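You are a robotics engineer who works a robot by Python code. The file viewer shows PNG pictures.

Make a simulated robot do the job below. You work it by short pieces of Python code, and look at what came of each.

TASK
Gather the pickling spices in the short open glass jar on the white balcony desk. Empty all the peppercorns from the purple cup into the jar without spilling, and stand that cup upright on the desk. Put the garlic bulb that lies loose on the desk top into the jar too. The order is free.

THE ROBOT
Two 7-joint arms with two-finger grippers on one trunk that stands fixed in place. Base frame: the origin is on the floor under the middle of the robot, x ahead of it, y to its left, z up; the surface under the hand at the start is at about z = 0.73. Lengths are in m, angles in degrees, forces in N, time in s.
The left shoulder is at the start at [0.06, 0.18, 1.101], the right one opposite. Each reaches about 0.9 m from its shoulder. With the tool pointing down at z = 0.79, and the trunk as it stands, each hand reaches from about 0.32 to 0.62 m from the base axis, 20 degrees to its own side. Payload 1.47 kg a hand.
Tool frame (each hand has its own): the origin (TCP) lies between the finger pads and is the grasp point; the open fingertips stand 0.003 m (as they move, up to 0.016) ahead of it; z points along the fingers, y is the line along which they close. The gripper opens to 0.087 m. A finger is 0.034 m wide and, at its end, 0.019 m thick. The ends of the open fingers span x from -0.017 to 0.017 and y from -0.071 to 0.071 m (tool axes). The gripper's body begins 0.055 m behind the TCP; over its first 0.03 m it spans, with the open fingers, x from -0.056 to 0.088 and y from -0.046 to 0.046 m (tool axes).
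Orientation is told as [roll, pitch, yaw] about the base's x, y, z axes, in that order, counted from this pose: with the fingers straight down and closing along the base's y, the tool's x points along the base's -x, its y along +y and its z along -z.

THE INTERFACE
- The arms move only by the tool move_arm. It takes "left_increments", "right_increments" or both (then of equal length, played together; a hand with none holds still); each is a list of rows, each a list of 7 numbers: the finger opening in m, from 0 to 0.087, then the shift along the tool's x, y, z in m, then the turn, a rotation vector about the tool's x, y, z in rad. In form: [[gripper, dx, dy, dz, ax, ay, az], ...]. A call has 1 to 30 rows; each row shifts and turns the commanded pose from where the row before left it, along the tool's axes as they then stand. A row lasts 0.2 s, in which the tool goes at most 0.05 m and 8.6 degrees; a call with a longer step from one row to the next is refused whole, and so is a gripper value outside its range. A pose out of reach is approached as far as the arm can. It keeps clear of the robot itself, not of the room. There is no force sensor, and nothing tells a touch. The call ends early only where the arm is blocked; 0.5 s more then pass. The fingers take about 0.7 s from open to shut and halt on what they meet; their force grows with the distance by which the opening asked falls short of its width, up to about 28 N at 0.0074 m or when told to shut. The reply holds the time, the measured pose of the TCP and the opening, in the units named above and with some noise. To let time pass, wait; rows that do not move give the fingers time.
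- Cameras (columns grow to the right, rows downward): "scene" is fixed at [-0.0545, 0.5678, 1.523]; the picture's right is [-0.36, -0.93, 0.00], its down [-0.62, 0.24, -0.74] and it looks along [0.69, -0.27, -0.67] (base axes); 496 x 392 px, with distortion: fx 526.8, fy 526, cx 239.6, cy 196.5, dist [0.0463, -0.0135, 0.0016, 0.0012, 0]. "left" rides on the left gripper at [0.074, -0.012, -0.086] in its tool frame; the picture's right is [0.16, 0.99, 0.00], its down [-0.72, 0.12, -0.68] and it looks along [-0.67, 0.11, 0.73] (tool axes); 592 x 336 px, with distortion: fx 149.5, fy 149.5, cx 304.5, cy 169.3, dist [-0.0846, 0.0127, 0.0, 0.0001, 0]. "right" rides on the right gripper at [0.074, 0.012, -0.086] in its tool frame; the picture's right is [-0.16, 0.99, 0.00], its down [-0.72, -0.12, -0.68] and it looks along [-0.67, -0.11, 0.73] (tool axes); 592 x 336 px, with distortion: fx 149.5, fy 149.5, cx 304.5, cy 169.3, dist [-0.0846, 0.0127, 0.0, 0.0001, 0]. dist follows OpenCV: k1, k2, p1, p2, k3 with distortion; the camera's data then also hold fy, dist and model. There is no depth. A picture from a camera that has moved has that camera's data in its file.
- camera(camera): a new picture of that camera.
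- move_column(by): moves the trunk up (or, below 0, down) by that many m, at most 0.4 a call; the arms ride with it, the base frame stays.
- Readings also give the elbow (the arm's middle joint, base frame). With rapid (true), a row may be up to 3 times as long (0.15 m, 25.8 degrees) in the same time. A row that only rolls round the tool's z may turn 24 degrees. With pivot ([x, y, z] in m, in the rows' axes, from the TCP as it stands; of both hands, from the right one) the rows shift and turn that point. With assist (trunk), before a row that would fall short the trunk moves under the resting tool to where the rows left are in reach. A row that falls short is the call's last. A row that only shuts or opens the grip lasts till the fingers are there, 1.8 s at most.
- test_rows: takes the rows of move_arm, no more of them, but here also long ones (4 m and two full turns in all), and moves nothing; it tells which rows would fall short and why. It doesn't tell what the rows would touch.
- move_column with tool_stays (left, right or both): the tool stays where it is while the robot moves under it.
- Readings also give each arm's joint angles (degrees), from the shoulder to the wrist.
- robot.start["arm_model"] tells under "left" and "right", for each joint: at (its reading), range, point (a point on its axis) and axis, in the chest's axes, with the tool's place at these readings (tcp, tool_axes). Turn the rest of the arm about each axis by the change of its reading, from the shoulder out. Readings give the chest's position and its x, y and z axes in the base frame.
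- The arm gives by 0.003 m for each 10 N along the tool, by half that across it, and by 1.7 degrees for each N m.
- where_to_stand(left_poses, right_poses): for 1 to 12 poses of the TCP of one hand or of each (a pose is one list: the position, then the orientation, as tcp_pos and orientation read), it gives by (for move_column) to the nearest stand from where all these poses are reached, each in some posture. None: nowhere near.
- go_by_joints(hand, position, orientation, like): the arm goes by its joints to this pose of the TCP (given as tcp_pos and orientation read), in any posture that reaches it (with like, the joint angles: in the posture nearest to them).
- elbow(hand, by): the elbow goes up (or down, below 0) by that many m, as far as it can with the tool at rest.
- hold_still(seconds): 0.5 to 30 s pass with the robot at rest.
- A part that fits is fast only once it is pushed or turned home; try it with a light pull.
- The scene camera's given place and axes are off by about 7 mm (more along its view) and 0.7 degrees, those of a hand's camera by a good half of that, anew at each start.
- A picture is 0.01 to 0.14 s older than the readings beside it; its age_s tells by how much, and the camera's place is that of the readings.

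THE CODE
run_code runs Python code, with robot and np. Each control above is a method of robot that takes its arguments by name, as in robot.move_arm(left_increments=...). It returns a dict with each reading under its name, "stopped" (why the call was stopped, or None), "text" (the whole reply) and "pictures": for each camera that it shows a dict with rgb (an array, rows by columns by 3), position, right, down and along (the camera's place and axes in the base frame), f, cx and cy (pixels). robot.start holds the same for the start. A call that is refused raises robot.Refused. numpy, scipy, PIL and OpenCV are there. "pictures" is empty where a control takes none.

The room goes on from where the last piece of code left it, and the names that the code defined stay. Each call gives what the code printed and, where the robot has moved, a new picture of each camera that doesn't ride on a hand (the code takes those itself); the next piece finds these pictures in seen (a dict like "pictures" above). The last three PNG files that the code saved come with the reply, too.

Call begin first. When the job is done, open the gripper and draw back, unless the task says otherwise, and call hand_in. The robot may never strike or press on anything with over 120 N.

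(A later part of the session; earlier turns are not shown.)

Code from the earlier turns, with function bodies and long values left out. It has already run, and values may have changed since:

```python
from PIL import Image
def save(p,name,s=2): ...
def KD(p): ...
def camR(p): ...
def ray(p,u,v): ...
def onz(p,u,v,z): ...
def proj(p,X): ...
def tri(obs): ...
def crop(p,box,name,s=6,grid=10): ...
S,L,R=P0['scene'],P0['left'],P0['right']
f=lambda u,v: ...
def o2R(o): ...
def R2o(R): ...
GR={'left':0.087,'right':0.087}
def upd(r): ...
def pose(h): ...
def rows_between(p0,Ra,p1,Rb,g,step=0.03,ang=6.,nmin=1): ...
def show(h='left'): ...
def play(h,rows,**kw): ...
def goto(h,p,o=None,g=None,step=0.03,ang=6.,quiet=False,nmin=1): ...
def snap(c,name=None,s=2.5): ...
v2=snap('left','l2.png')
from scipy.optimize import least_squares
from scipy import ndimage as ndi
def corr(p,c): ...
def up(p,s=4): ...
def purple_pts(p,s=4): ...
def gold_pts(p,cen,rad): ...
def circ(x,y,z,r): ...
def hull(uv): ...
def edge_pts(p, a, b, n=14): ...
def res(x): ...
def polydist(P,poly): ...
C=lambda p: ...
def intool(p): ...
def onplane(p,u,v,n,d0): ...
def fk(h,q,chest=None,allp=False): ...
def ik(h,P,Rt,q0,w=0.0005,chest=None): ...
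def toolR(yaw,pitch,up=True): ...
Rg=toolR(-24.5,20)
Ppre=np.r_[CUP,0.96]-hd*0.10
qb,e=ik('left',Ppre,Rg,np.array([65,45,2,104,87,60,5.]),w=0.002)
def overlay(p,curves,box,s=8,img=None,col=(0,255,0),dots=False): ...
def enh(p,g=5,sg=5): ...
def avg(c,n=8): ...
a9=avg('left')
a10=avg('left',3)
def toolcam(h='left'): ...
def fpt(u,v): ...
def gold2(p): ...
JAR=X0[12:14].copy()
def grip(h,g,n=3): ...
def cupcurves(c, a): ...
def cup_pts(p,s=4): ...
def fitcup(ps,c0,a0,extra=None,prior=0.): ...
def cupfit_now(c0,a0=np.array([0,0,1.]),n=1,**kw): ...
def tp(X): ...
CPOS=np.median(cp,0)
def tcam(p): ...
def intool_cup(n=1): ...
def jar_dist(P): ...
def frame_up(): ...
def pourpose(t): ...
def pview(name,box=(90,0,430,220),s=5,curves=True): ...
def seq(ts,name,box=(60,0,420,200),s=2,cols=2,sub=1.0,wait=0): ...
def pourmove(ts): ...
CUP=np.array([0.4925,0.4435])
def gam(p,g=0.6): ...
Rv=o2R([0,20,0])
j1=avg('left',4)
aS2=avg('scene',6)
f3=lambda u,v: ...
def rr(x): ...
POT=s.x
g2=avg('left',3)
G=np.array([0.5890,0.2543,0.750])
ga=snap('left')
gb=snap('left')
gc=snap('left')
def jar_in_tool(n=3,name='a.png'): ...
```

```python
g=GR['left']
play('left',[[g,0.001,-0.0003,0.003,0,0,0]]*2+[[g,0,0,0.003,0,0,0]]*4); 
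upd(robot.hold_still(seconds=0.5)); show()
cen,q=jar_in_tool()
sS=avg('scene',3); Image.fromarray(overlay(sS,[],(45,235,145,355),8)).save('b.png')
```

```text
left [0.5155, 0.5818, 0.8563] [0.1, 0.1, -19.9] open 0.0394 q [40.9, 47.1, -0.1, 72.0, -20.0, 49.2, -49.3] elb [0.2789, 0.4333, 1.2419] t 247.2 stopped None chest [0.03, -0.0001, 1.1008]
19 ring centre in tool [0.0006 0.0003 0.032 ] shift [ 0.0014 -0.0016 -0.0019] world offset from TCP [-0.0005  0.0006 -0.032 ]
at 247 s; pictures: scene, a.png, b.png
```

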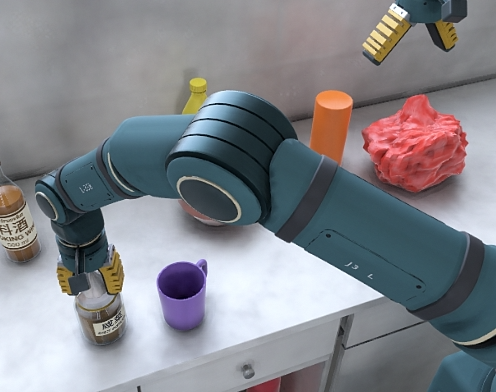

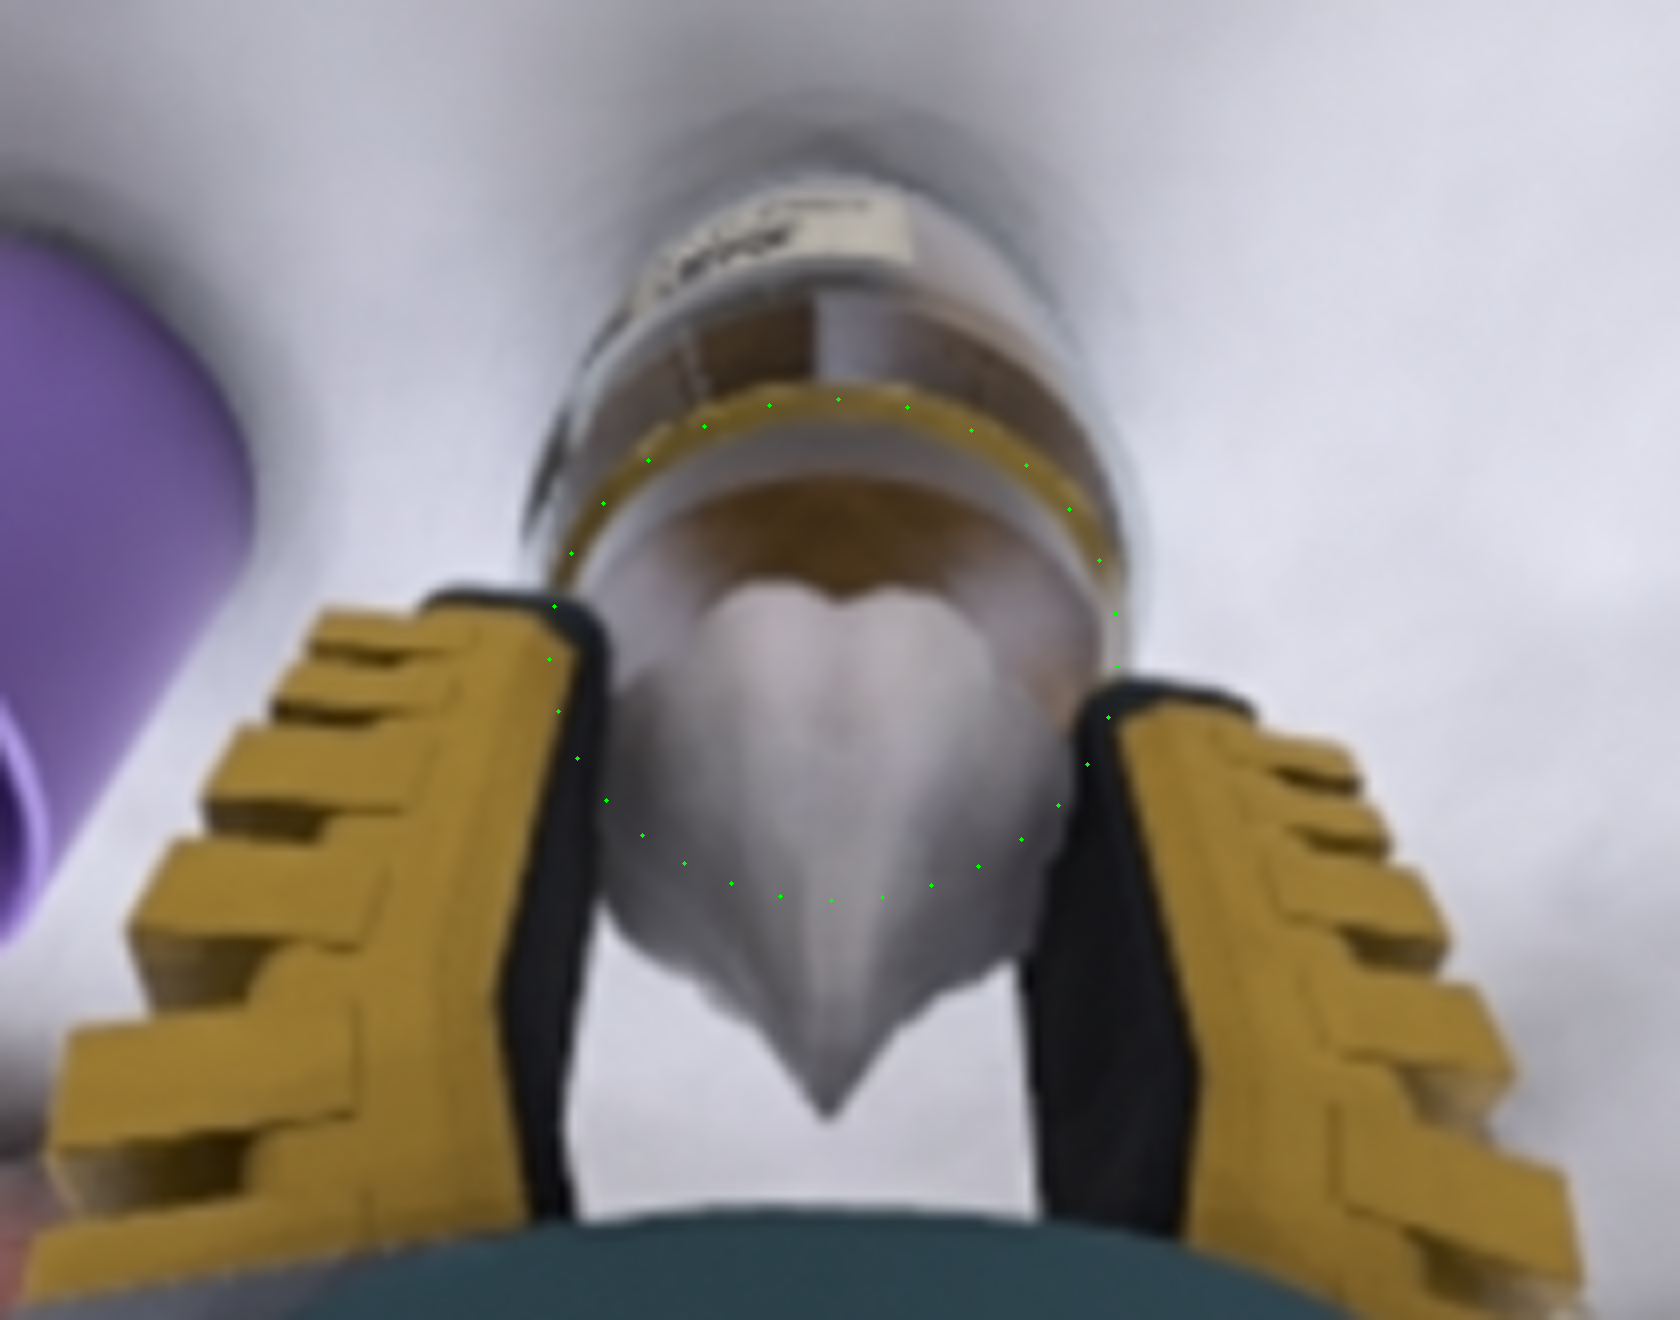

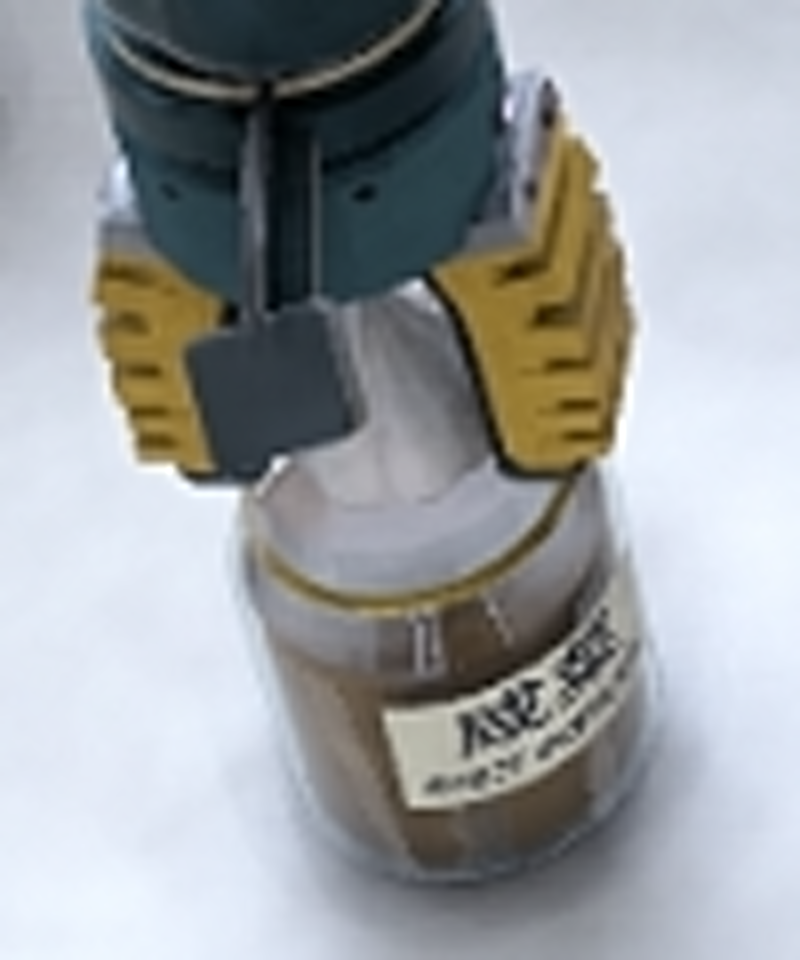

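```python
ims=[]
for g in [0.040,0.045,0.050,0.056]:
    grip('left',g,2); q=snap('left'); ims.append(overlay(q,[],(225,60,385,210),3))
upd(robot.hold_still(seconds=1))
play('left',[[0.056,0,0,-0.01,0,0,0]]*4); show()
q=snap('left'); save(q,'full.png',3)
Image.fromarray(np.hstack(ims)).save('a.png')
```

```text
asked 0.04 -> 0.0415 [0.5155, 0.5818, 0.8561] [0.1, 0.1, -19.9]
asked 0.045 -> 0.0461 [0.5155, 0.5817, 0.8561] [0.1, 0.1, -19.9]
asked 0.05 -> 0.0515 [0.5155, 0.5817, 0.8561] [0.1, 0.1, -19.9]
asked 0.056 -> 0.0567 [0.5155, 0.5817, 0.8561] [0.1, 0.1, -19.9]
left [0.5161, 0.5826, 0.8956] [0.1, 0.1, -19.9] open 0.0567 q [40.1, 43.1, 0.2, 72.7, -19.5, 52.7, -49.5] elb [0.2697, 0.4289, 1.267] t 254.4 stopped None chest [0.03, -0.0001, 1.1008]
at 255 s; pictures: scene, full.png, a.png
```

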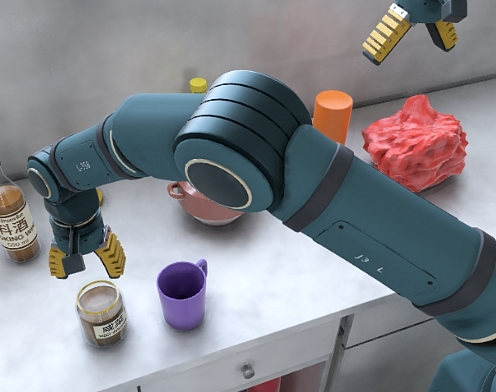

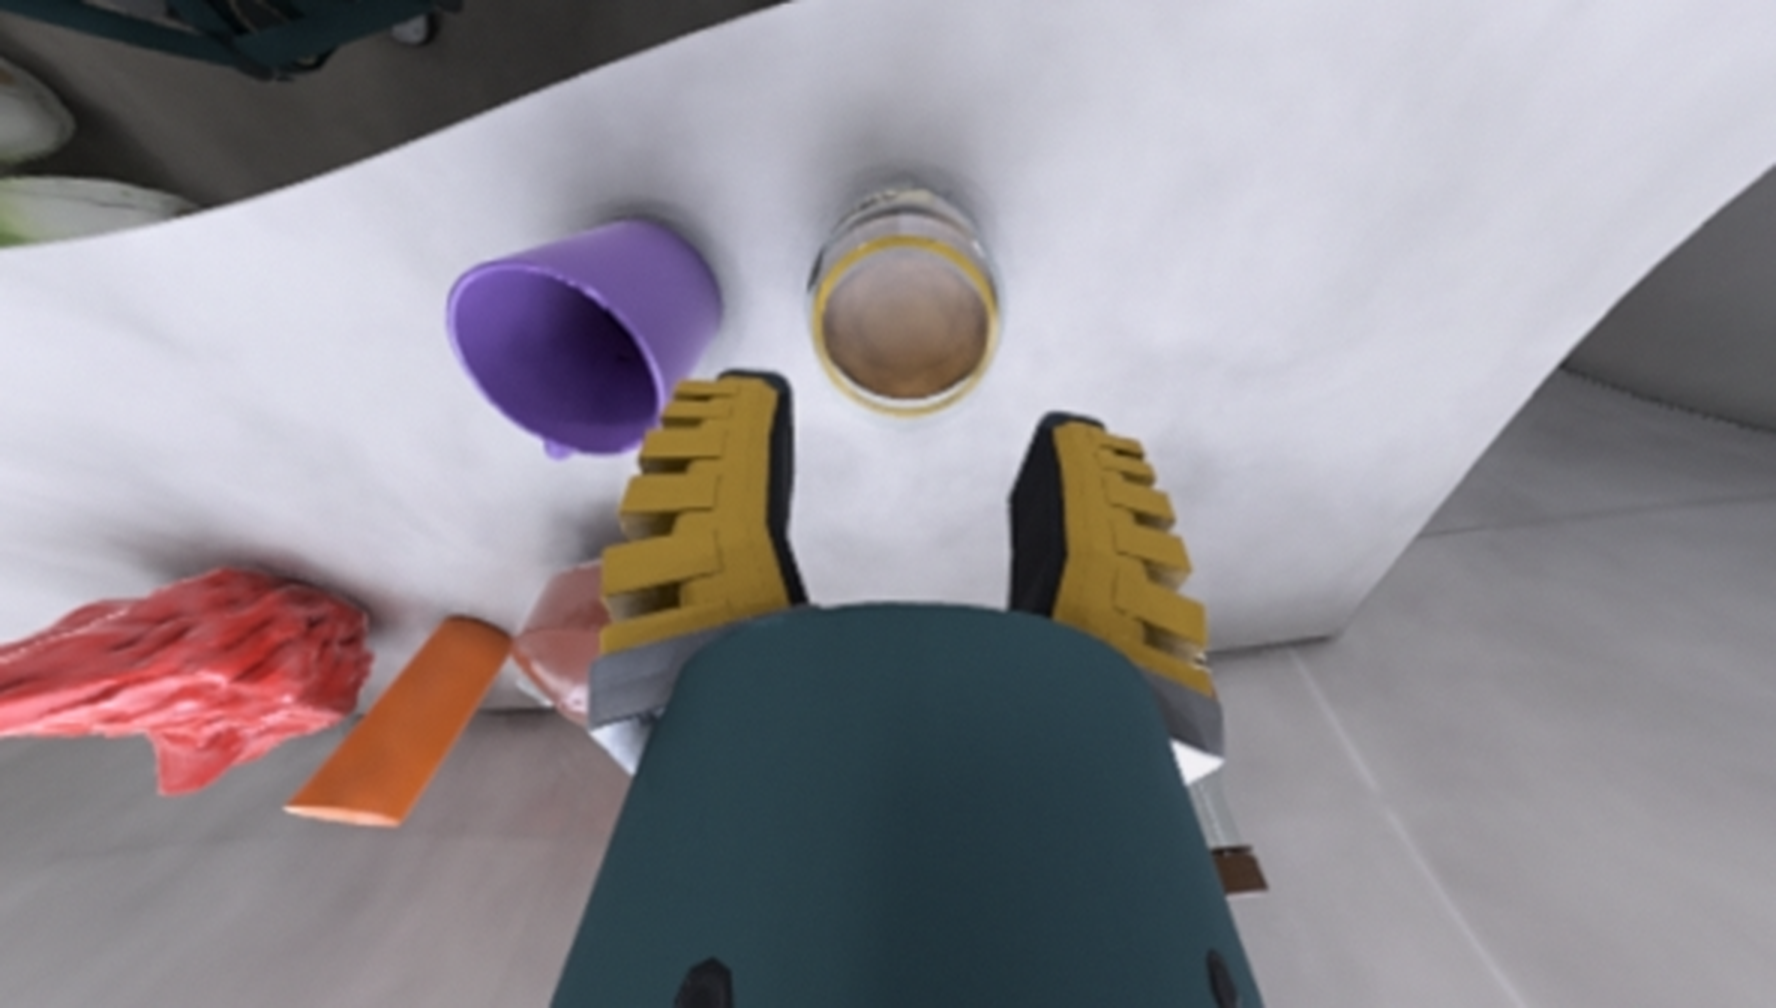

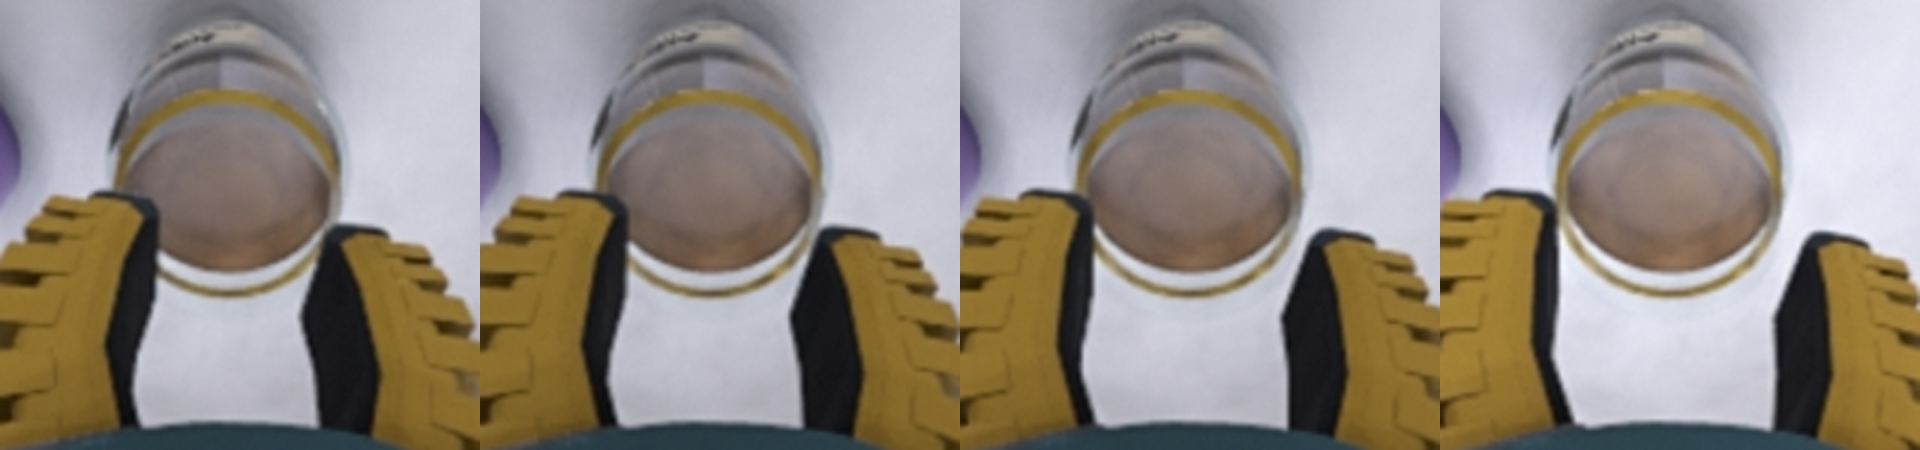

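```python
goto('left',[0.53,0.585,0.93],[0,0,0],g=0.087)
goto('left',np.r_[JAR,0.98]-Rv@CPOS+[-0.008,0,0],Rv)
upd(robot.hold_still(seconds=0.5)); j2=avg('left',8); save(j2,'full.png',3)
def stretch(p,box):
    a=np.asarray(p['rgb']).astype(float); c=a[95:115,285:305].mean((0,1)); return overlay(p,[],box,9,128+4*(a-c))
Image.fromarray(np.hstack([stretch(j1,(250,60,345,155)),stretch(j2,(250,55,345,150))])).save('a.png')
goto('left',[0.52,0.52,0.94],[0,0,0])
goto('left',np.r_[CUP,0.93],[0,0,57],quiet=True)
goto('left',np.r_[CUP,0.90],[0,0,115])
q,c,a=cupfit_now(np.r_[CUP,0.826],n=3)
Image.fromarray(overlay(q,cupcurves(c,a),(150,0,460,220),4,dots=True)).save('b.png')
```

```text
left [0.5314, 0.584, 0.932] [0.0, 0.0, -0.4] open 0.0869 q [36.2, 42.3, -3.7, 68.3, -15.5, 57.6, -32.0] elb [0.2799, 0.4161, 1.2751] t 255.8 stopped None chest [0.0301, -0.0001, 1.1008]
left [0.5477, 0.595, 0.873] [0.0, 20.1, 0.3] open 0.0869 q [33.9, 66.6, -8.8, 31.9, -19.7, 86.7, -32.0] elb [0.3483, 0.4068, 1.1369] t 257.4 stopped None chest [0.0303, 0.0001, 1.1008]
left [0.5206, 0.5212, 0.9382] [-0.2, 0.0, 0.0] open 0.0869 q [31.6, 35.6, -3.6, 83.0, -18.3, 51.3, -24.0] elb [0.265, 0.3952, 1.3123] t 259.5 stopped None chest [0.0304, 0.0001, 1.1005]
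left [0.4921, 0.445, 0.8977] [0.5, 0.0, 114.7] open 0.0869 q [6.2, 37.3, -33.0, 100.0, 3.7, 37.0, 80.2] elb [0.3027, 0.3129, 1.3373] t 264.3 stopped None chest [0.03, -0.0001, 1.1006]
cup [0.4948 0.4438 0.8275] [-0.0124 -0.0104  0.9999] 0.22 in tool [ 0.0022 -0.0026  0.0702] [ 0.0042  0.0243 -0.9997]
at 264 s; pictures: scene, full.png, a.png, b.png
```

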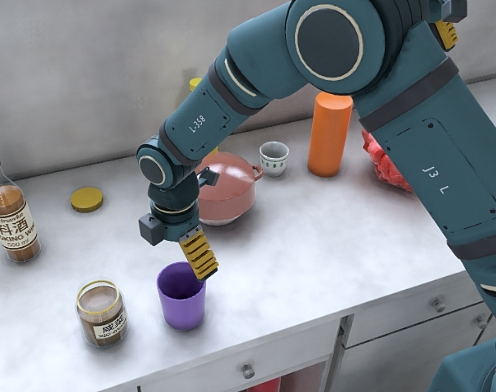

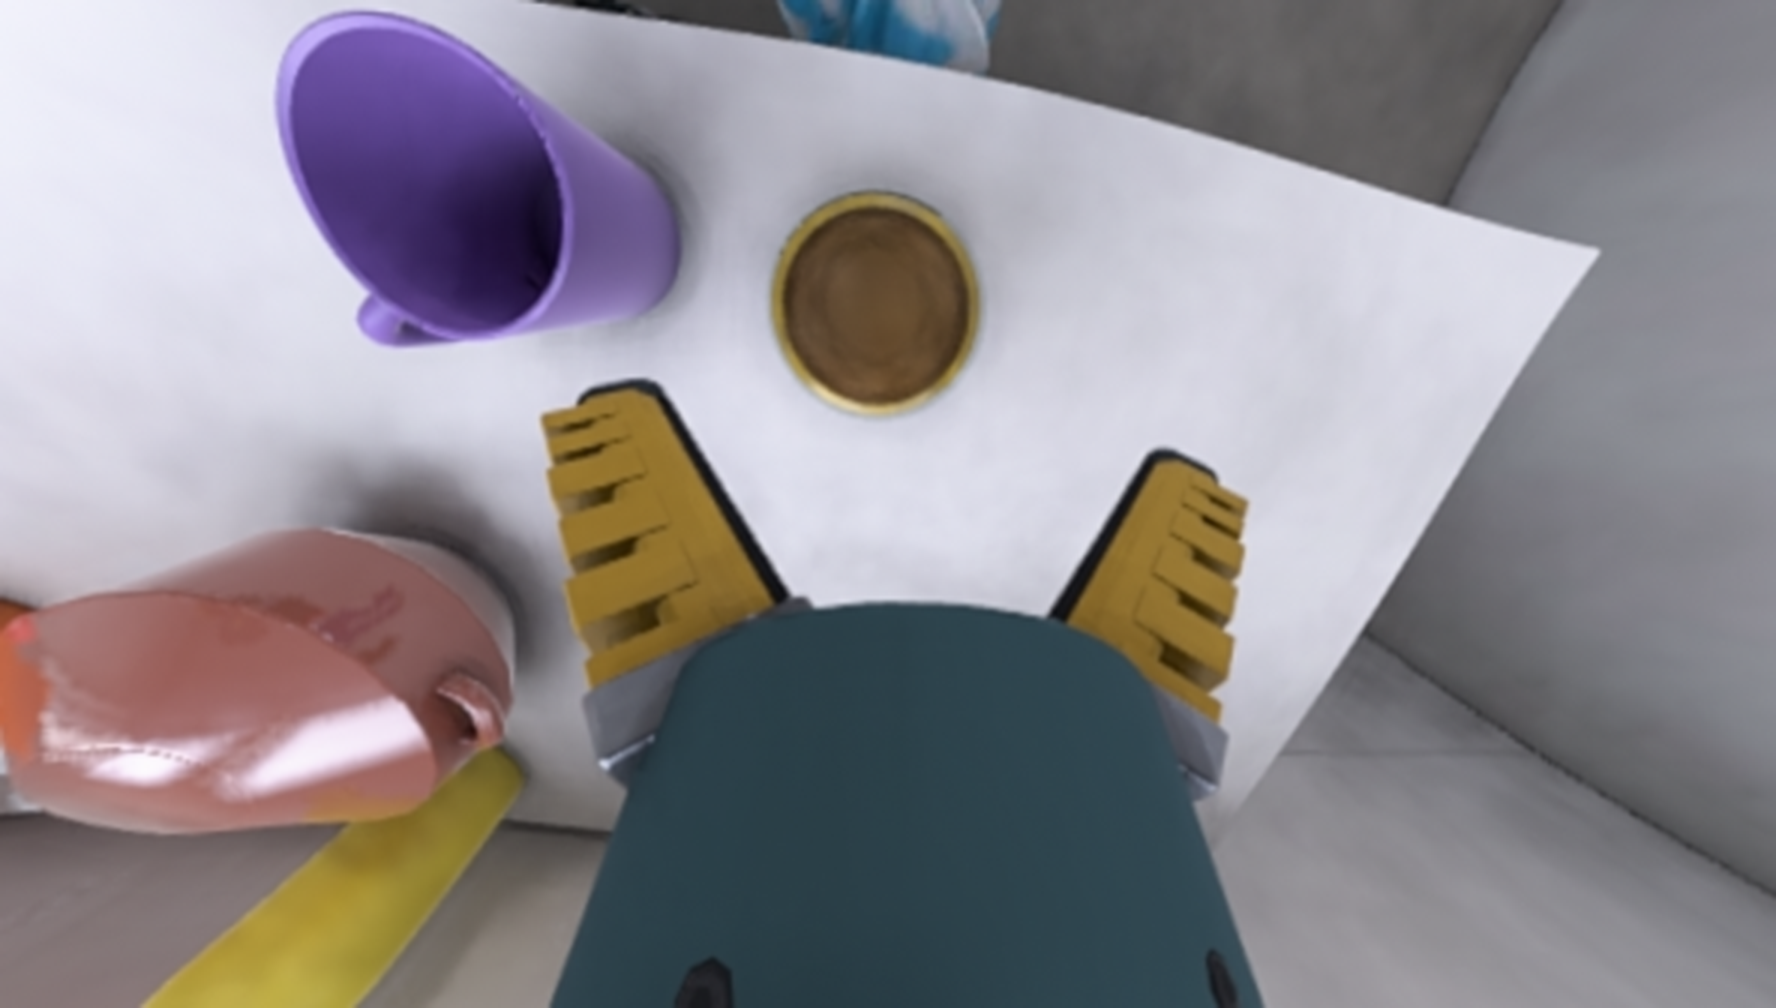

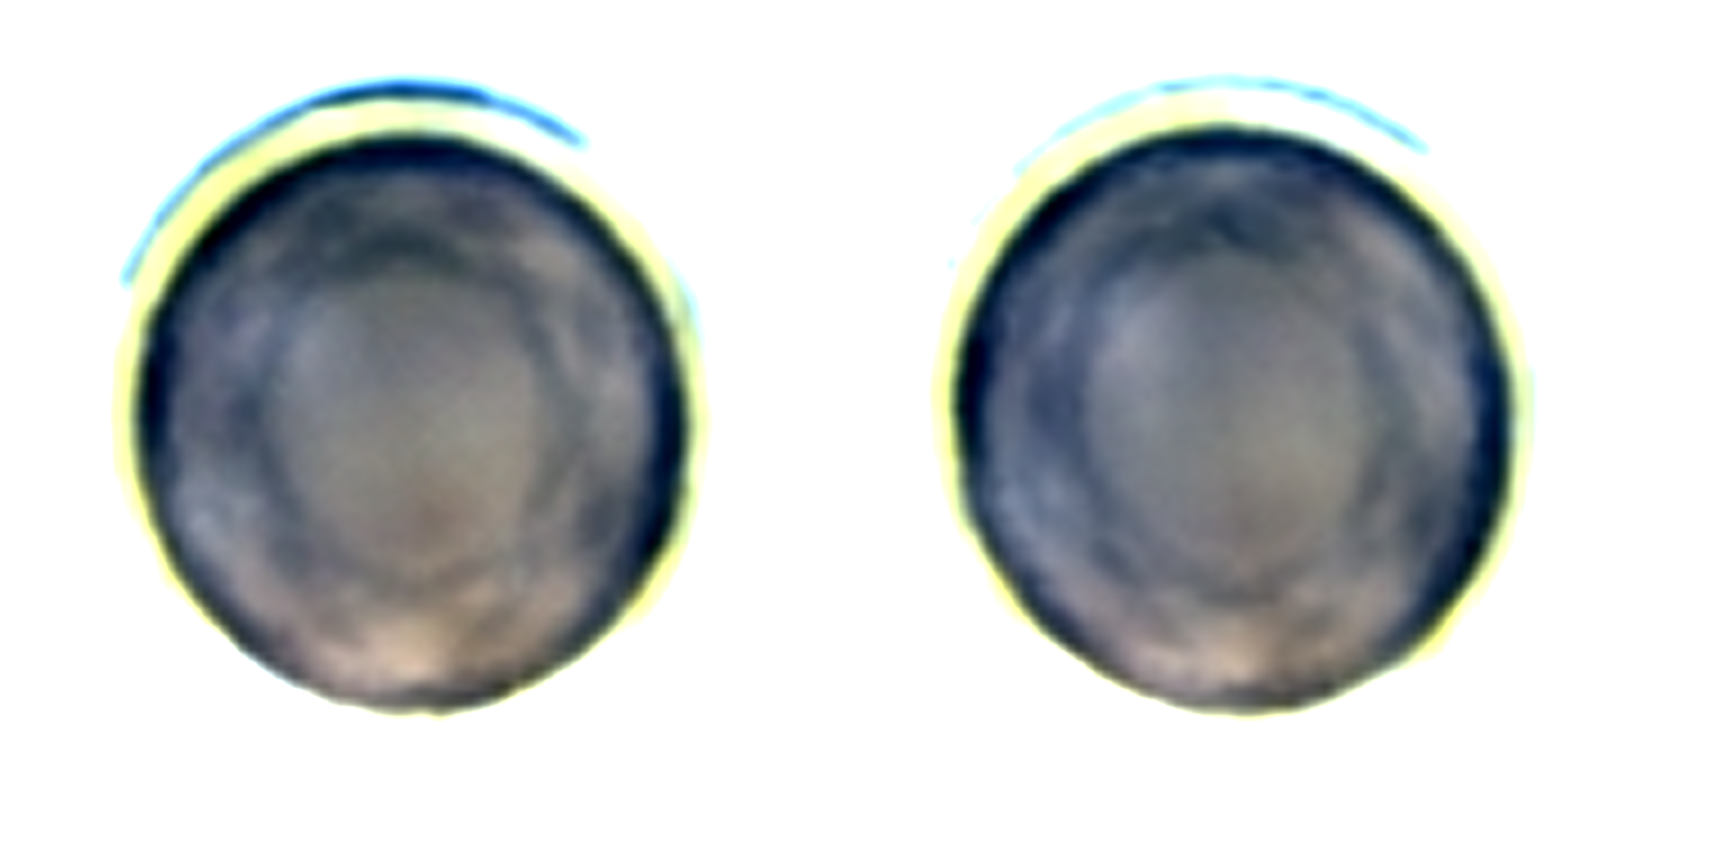

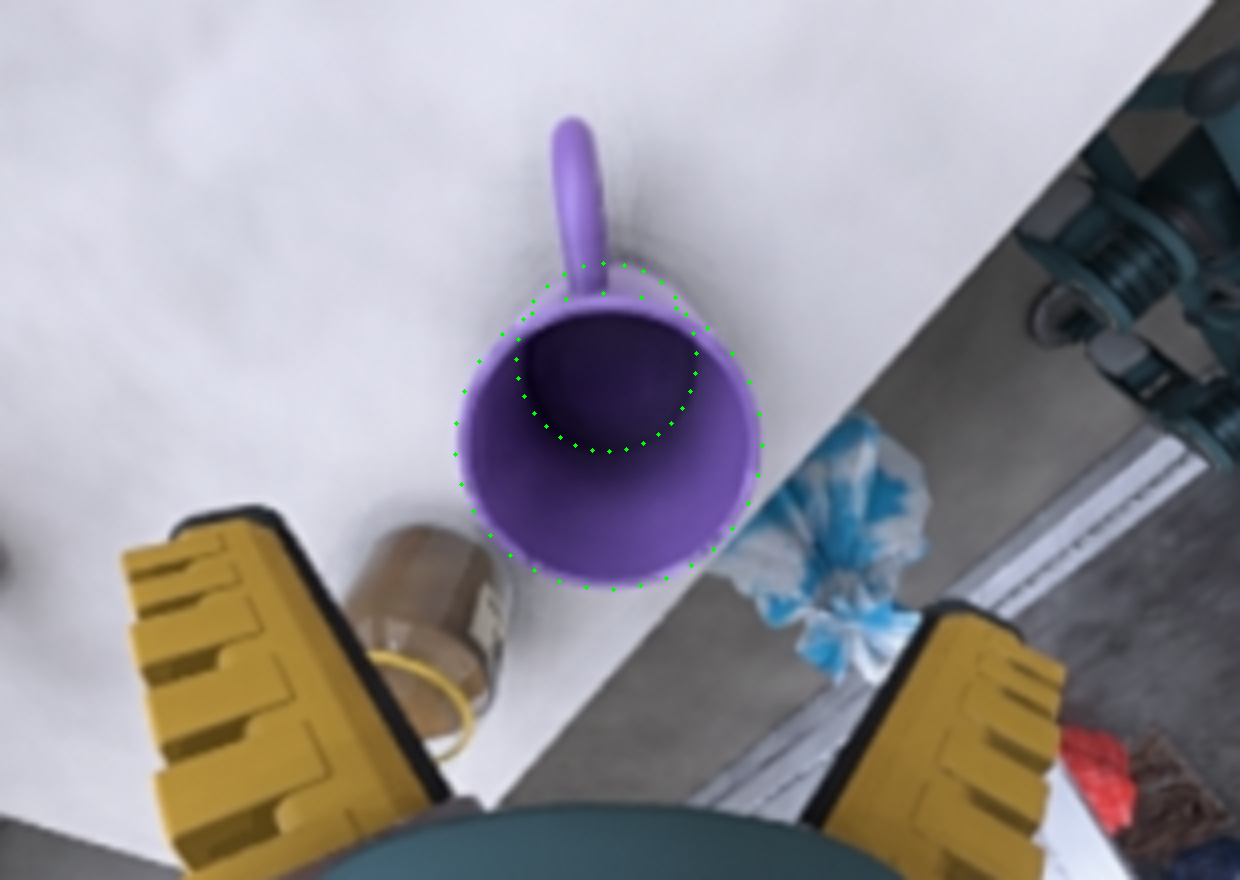

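```python
CUP=np.array([0.4937,0.4442])
goto('left',np.r_[CUP,0.85],[0,0,115],step=0.015)
goto('left',np.r_[CUP,0.825],[0,0,115],step=0.007)
q,c,a=cupfit_now(np.r_[CUP,0.826])
grip('left',0.078,2);grip('left',0.072,2);grip('left',0.067,2)
for i in range(4):
    play('left',[[0.067,0,0,0,0,0,np.radians(5)]]*8); show()
    q,c,a=cupfit_now(np.r_[CUP,0.826])
    if a[2]<0.997: print('lean'); break
grip('left',0.075,2);grip('left',0.087,2)
play('left',[[0.087,0,0,-0.015,0,0,0]]*6); show()
q,c,a=cupfit_now(np.r_[CUP,0.826]); save(q,'full.png',3)
```

```text
left [0.4926, 0.443, 0.851] [-0.3, 0.0, 115.1] open 0.0869 q [9.6, 42.5, -30.7, 99.6, 6.1, 31.2, 78.9] elb [0.3223, 0.3251, 1.3092] t 265.5 stopped None chest [0.0301, -0.0001, 1.1006]
left [0.4958, 0.4442, 0.8244] [-0.3, 0.0, 115.1] open 0.0869 q [11.6, 45.6, -29.3, 98.4, 7.1, 29.0, 78.1] elb [0.3354, 0.3295, 1.2933] t 266.7 stopped None chest [0.0302, -0.0001, 1.1005]
cup [0.4939 0.4435 0.825 ] [-0.0017 -0.0093  1.    ] 0.47 in tool [-0.0002  0.002  -0.0006] [ 0.0077  0.0002 -1.    ]
asked 0.078 -> 0.0784 [0.4965, 0.4437, 0.8242] [0.1, -0.1, 115.2]
asked 0.072 -> 0.0732 [0.4965, 0.4437, 0.8242] [0.1, -0.1, 115.2]
asked 0.067 -> 0.0706 [0.4965, 0.4437, 0.8245] [0.0, -0.1, 115.2]
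left [0.4944, 0.4441, 0.8248] [-0.2, 0.1, 74.9] open 0.0706 q [19.2, 43.4, -18.6, 98.0, -8.3, 29.6, 49.9] elb [0.3167, 0.3587, 1.2938] t 272.7 stopped None chest [0.0296, -0.0004, 1.1008]
cup [0.4953 0.444  0.8255] [-0.0067 -0.006   1.    ] 0.52 in tool [-0.0001 -0.0009 -0.0007] [ 0.0093  0.0014 -1.    ]
left [0.4946, 0.4436, 0.8264] [-0.1, -0.1, 35.0] open 0.0701 q [25.4, 42.1, -9.8, 98.3, -20.5, 30.7, 19.6] elb [0.3048, 0.3773, 1.2902] t 275.0 stopped None chest [0.0296, -0.0003, 1.1007]
cup [0.493  0.4442 0.8256] [0.0094 0.0007 1.    ] 0.5 in tool [0.0009 0.0014 0.0008] [-0.0099 -0.0065 -0.9999]
left [0.4949, 0.445, 0.8253] [-0.1, 0.0, -5.3] open 0.0702 q [32.2, 41.9, -0.5, 97.9, -31.1, 33.1, -12.5] elb [0.29, 0.3996, 1.2815] t 277.7 stopped None chest [0.0295, -0.0004, 1.1007]
cup [0.4945 0.4452 0.8259] [0.0102 0.0005 0.9999] 0.48 in tool [ 0.0004  0.0002 -0.0006] [-0.0101 -0.0003 -0.9999]
left [0.4947, 0.4453, 0.8264] [-0.1, -0.1, -45.1] open 0.0702 q [38.6, 42.1, 8.2, 98.2, -40.3, 35.6, -45.7] elb [0.2757, 0.4192, 1.2766] t 280.0 stopped None chest [0.0295, -0.0004, 1.1007]
cup [0.4945 0.4449 0.8258] [0.0113 0.0005 0.9999] 0.4 in tool [-0.0002 -0.0004  0.0006] [-0.0093  0.0066 -0.9999]
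asked 0.075 -> 0.0762 [0.4947, 0.4452, 0.8264] [-0.1, -0.1, -45.1]
asked 0.087 -> 0.0873 [0.4947, 0.4453, 0.8264] [-0.1, -0.1, -45.1]
left [0.493, 0.4449, 0.9152] [-0.1, -0.1, -45.1] open 0.0873 q [38.6, 31.8, 11.9, 100.0, -35.1, 44.1, -49.5] elb [0.2379, 0.4046, 1.329] t 284.2 stopped None chest [0.0296, -0.0004, 1.1007]
cup [0.4936 0.4453 0.8274] [0.0086 0.0124 0.9999] 0.2 in tool [0.     0.0009 0.0878] [ 0.001   0.0131 -0.9999]
at 284 s; pictures: scene, full.png
```

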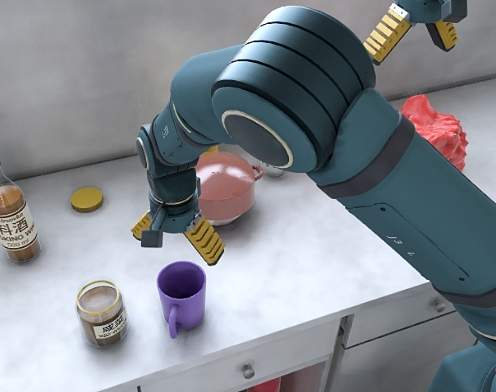

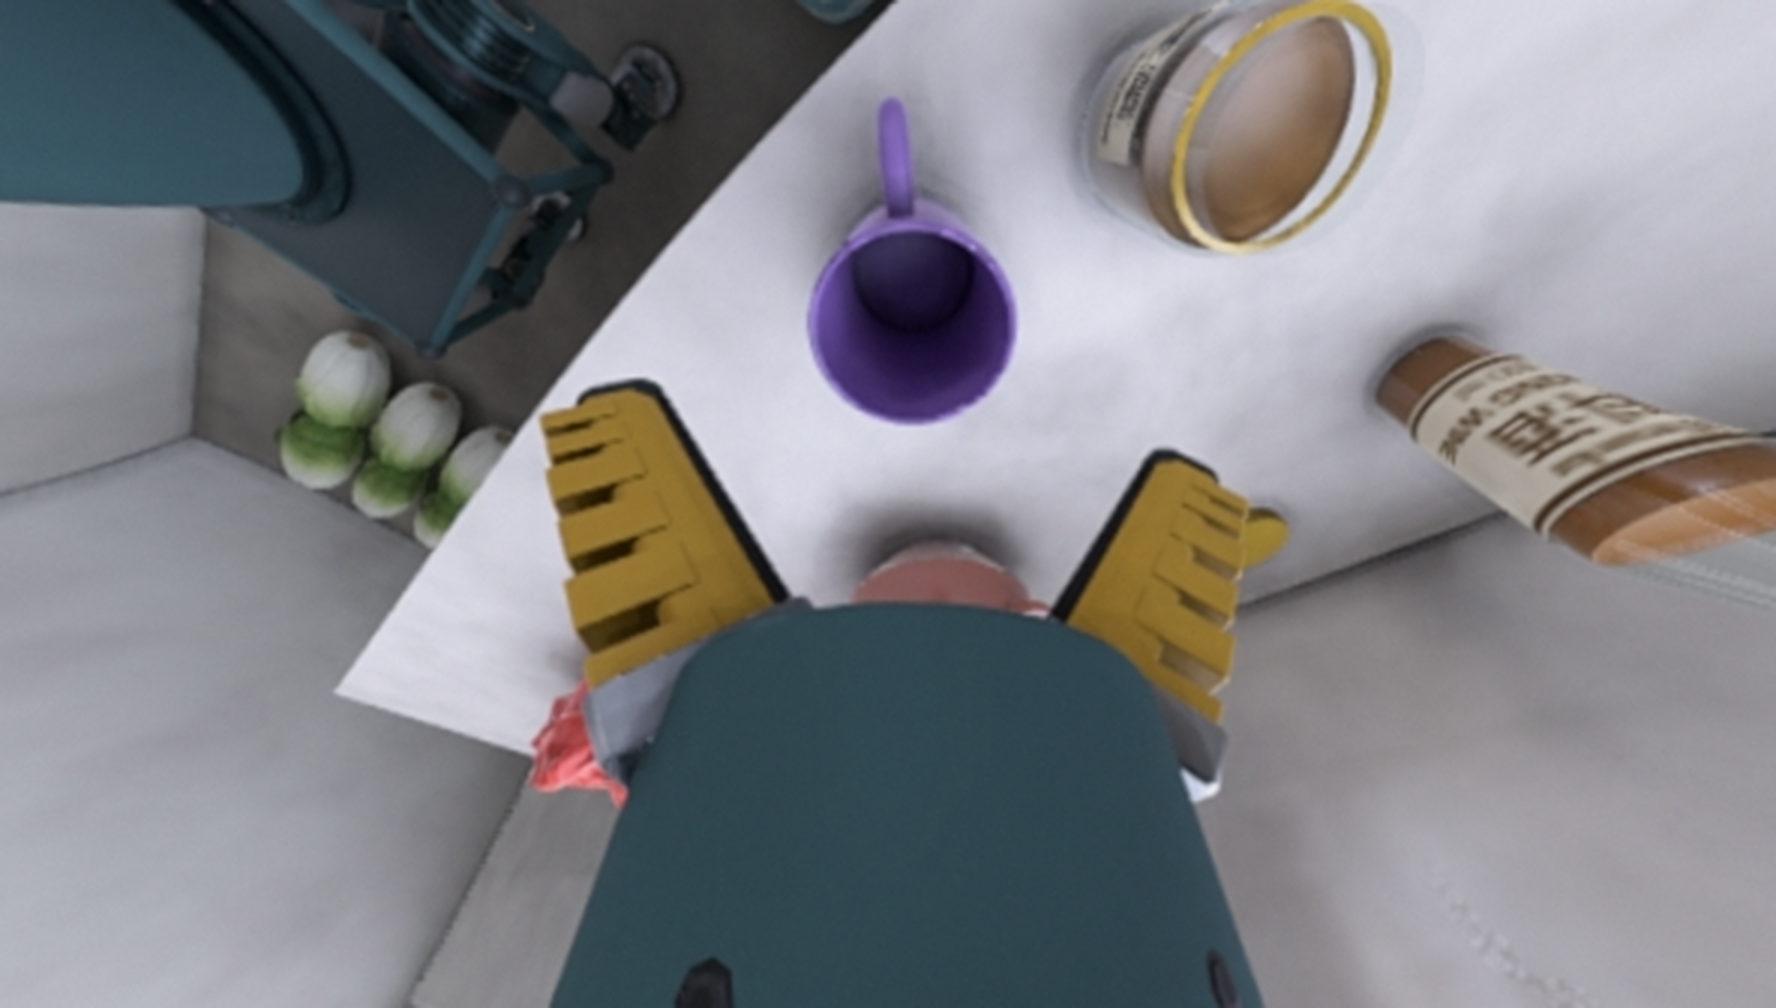

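```python
goto('left',[0.45,0.47,1.0],[0,0,0])
upd(robot.hold_still(seconds=0.5)); e1=avg('left',3); save(e1,'full.png',3)
goto('left',[0.3766,0.4754,1.1826],[0,0,0])
upd(robot.hold_still(seconds=2))
sF=avg('scene',4)
Image.fromarray(np.hstack([overlay(S,[],(0,0,496,392),2),overlay(sF,[],(0,0,496,392),2)])).save('a.png')
```

```text
left [0.4526, 0.4693, 1.0] [0.2, -0.2, 0.0] open 0.0873 q [36.8, 19.2, 6.6, 103.0, -25.6, 50.0, -15.5] elb [0.1862, 0.3766, 1.3821] t 286.5 stopped None chest [0.0297, -0.0002, 1.1005]
left [0.3778, 0.4749, 1.1834] [0.0, 0.3, 0.0] open 0.0873 q [36.9, -1.2, 6.9, 98.4, -18.1, 73.5, -26.1] elb [0.0856, 0.3182, 1.4383] t 288.8 stopped None chest [0.0297, -0.0003, 1.1005]
at 291 s; pictures: scene, full.png, a.png
```

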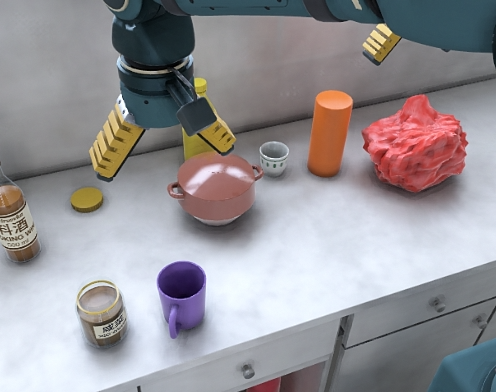

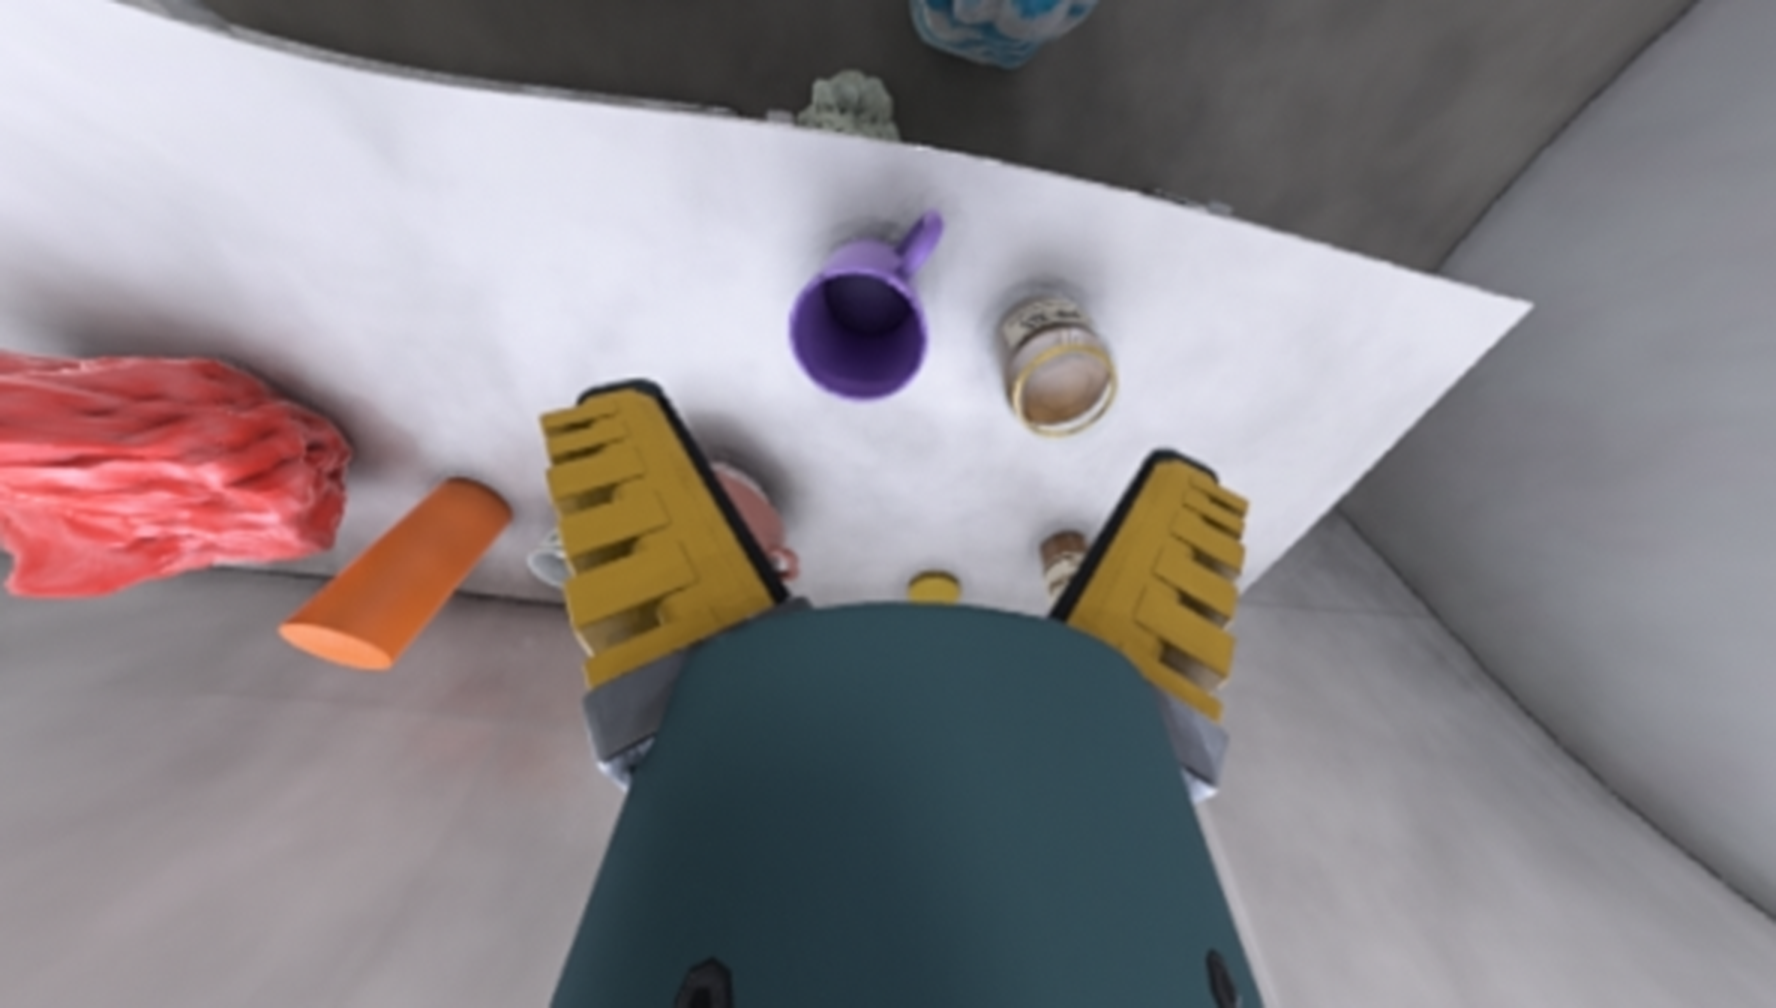

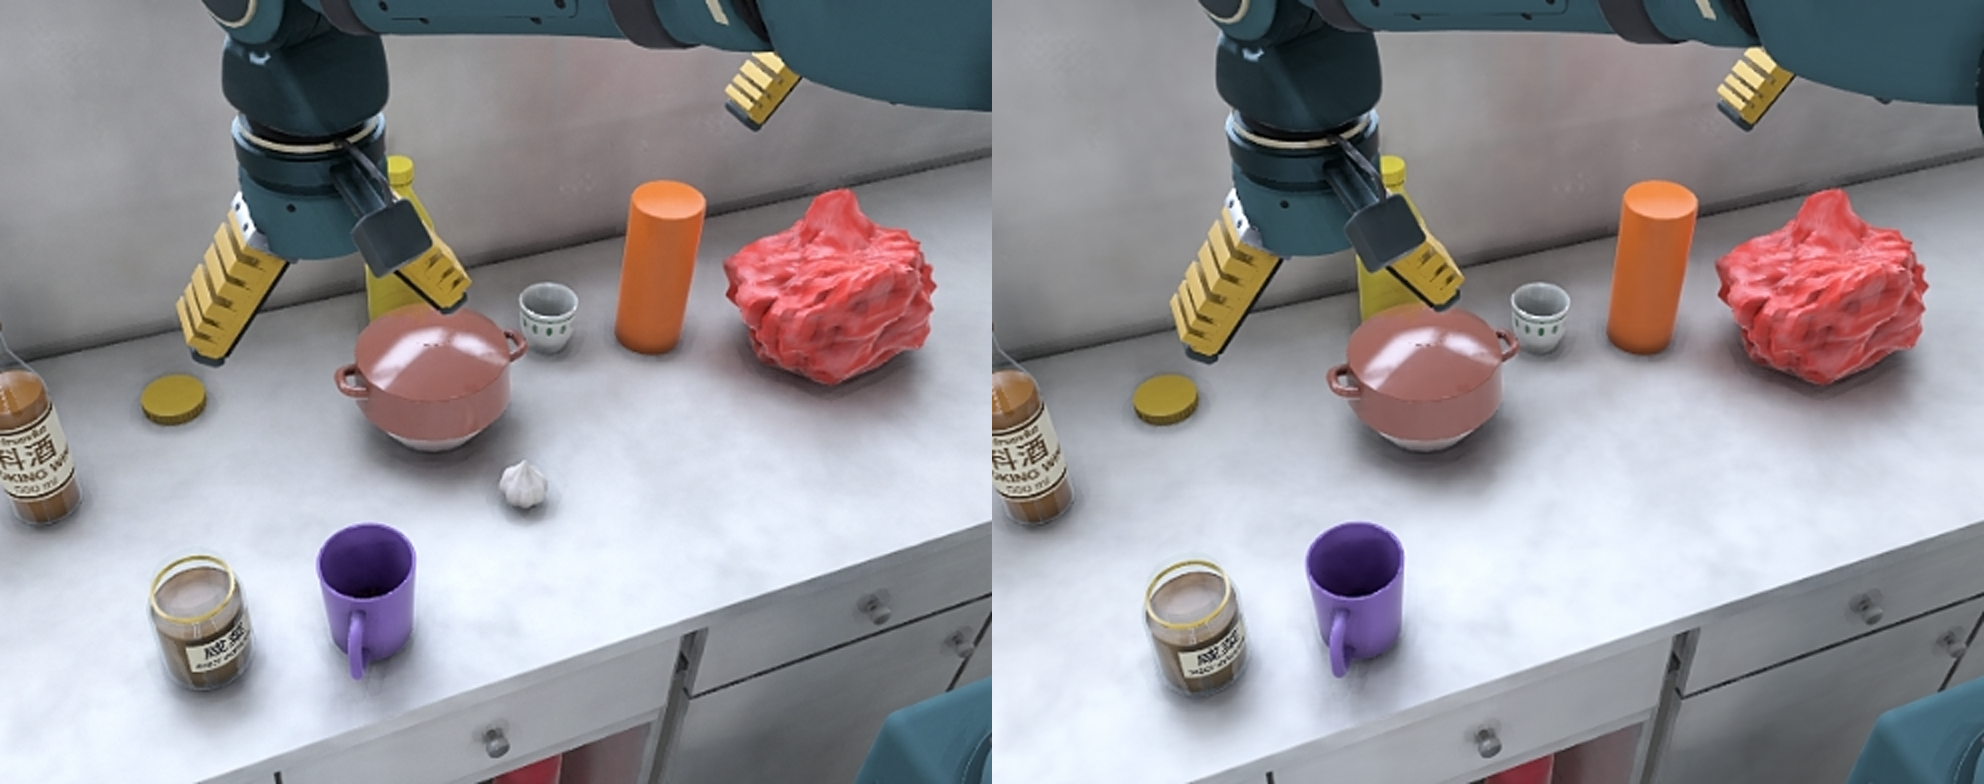

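```python
goto('left',[0.42,0.50,1.0],[0,0,0])
r=upd(robot.go_by_joints(hand='left',position=list(map(float,Ppre)),orientation=list(map(float,R2o(Rg))),like=list(map(float,qb)))); show()
h0=np.array([np.cos(np.radians(-24.5)),np.sin(np.radians(-24.5)),0])
goto('left',np.r_[JAR,0.91]-h0*0.12,toolR(-24.5,15))
goto('left',a9['tcp'][0],a9['tcp'][1],step=0.02)
upd(robot.hold_still(seconds=0.5)); show()
a11=avg('left',8)
box=(250,40,365,175)
Image.fromarray(np.hstack([overlay(a9,[],box,8),overlay(a11,[],box,8)])).save('a.png')
def ringpts(p,c0):
    c=proj(C(p),circ(*c0,.0321))[::3]; a=np.asarray(p['rgb']).astype(np.float32)
    sc=(a[...,1]-a[...,2])-1.0*(a[...,0]-a[...,1]); t=np.roll(c,-1,0)-np.roll(c,1,0); n=np.c_[-t[:,1],t[:,0]]; n/=np.linalg.norm(n,axis=1)[:,None]; pts=[]
    for ci,ni in zip(c,n):
        P=ci+np.linspace(-5,5,51)[:,None]*ni; s=ndi.map_coordinates(sc,[P[:,1],P[:,0]],order=3); i=s.argmax()
        if s[i]>12 and 0<i<50: pts.append(P[i])
    return np.array(pts)
for views,c0 in (([a9,a10,j1,aS2,v2],np.r_[JAR,.8224]),([a11,j2,e1,sF,q],np.r_[JAR+[-.006,-.001],.8224])):
    ob=[(C(p),ringpts(p,c0)) for p in views]
    def rr(x):
        R_=circ(0,0,0,.0321); R_[:,2]=R_[:,0]*x[3]+R_[:,1]*x[4]
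        return np.concatenate([polydist(g,proj(p,R_+x[:3])) for p,g in ob])
    s=least_squares(rr,np.r_[c0,0,0],loss='soft_l1',f_scale=.5,x_scale=.01); print(s.x[:3],np.degrees(s.x[3:]))
```

```text
left [0.4185, 0.4996, 0.9993] [-0.3, 0.1, 0.0] open 0.0873 q [38.9, 17.0, 2.4, 104.1, -22.1, 49.1, -23.5] elb [0.172, 0.3799, 1.3847] t 292.6 stopped None chest [0.0296, -0.0004, 1.1005]
left [0.4011, 0.4863, 0.9602] [0.0, 70.1, 155.4] open 0.0873 q [65.0, 26.2, -0.3, 117.7, 79.7, 63.7, 20.0] elb [0.142, 0.4514, 1.3318] t 295.6 stopped None chest [0.0297, -0.0002, 1.1007]
left [0.408, 0.6323, 0.9129] [0.0, 74.9, 155.5] open 0.0873 q [70.3, 45.6, -2.4, 82.5, 73.4, 77.3, 34.1] elb [0.1543, 0.5098, 1.2222] t 297.3 stopped None chest [0.0297, -0.0004, 1.1007]
left [0.4234, 0.6239, 0.799] [-1.4, 80.1, 154.7] open 0.0873 q [72.2, 63.4, 0.6, 69.9, 76.0, 78.8, 28.5] elb [0.1639, 0.53, 1.111] t 298.9 stopped None chest [0.0298, -0.0004, 1.1007]
left [0.4234, 0.6238, 0.7988] [-1.3, 80.1, 155.0] open 0.0873 q [72.2, 63.4, 0.6, 70.0, 76.0, 78.7, 28.4] elb [0.1639, 0.53, 1.111] t 299.5 stopped None chest [0.0297, -0.0003, 1.1007]
[0.5162 0.5833 0.8229] [-0.2458 -0.589 ]
[0.5104 0.5819 0.8229] [ 0.1076 -0.1243]
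at 300 s; pictures: scene, a.png
```

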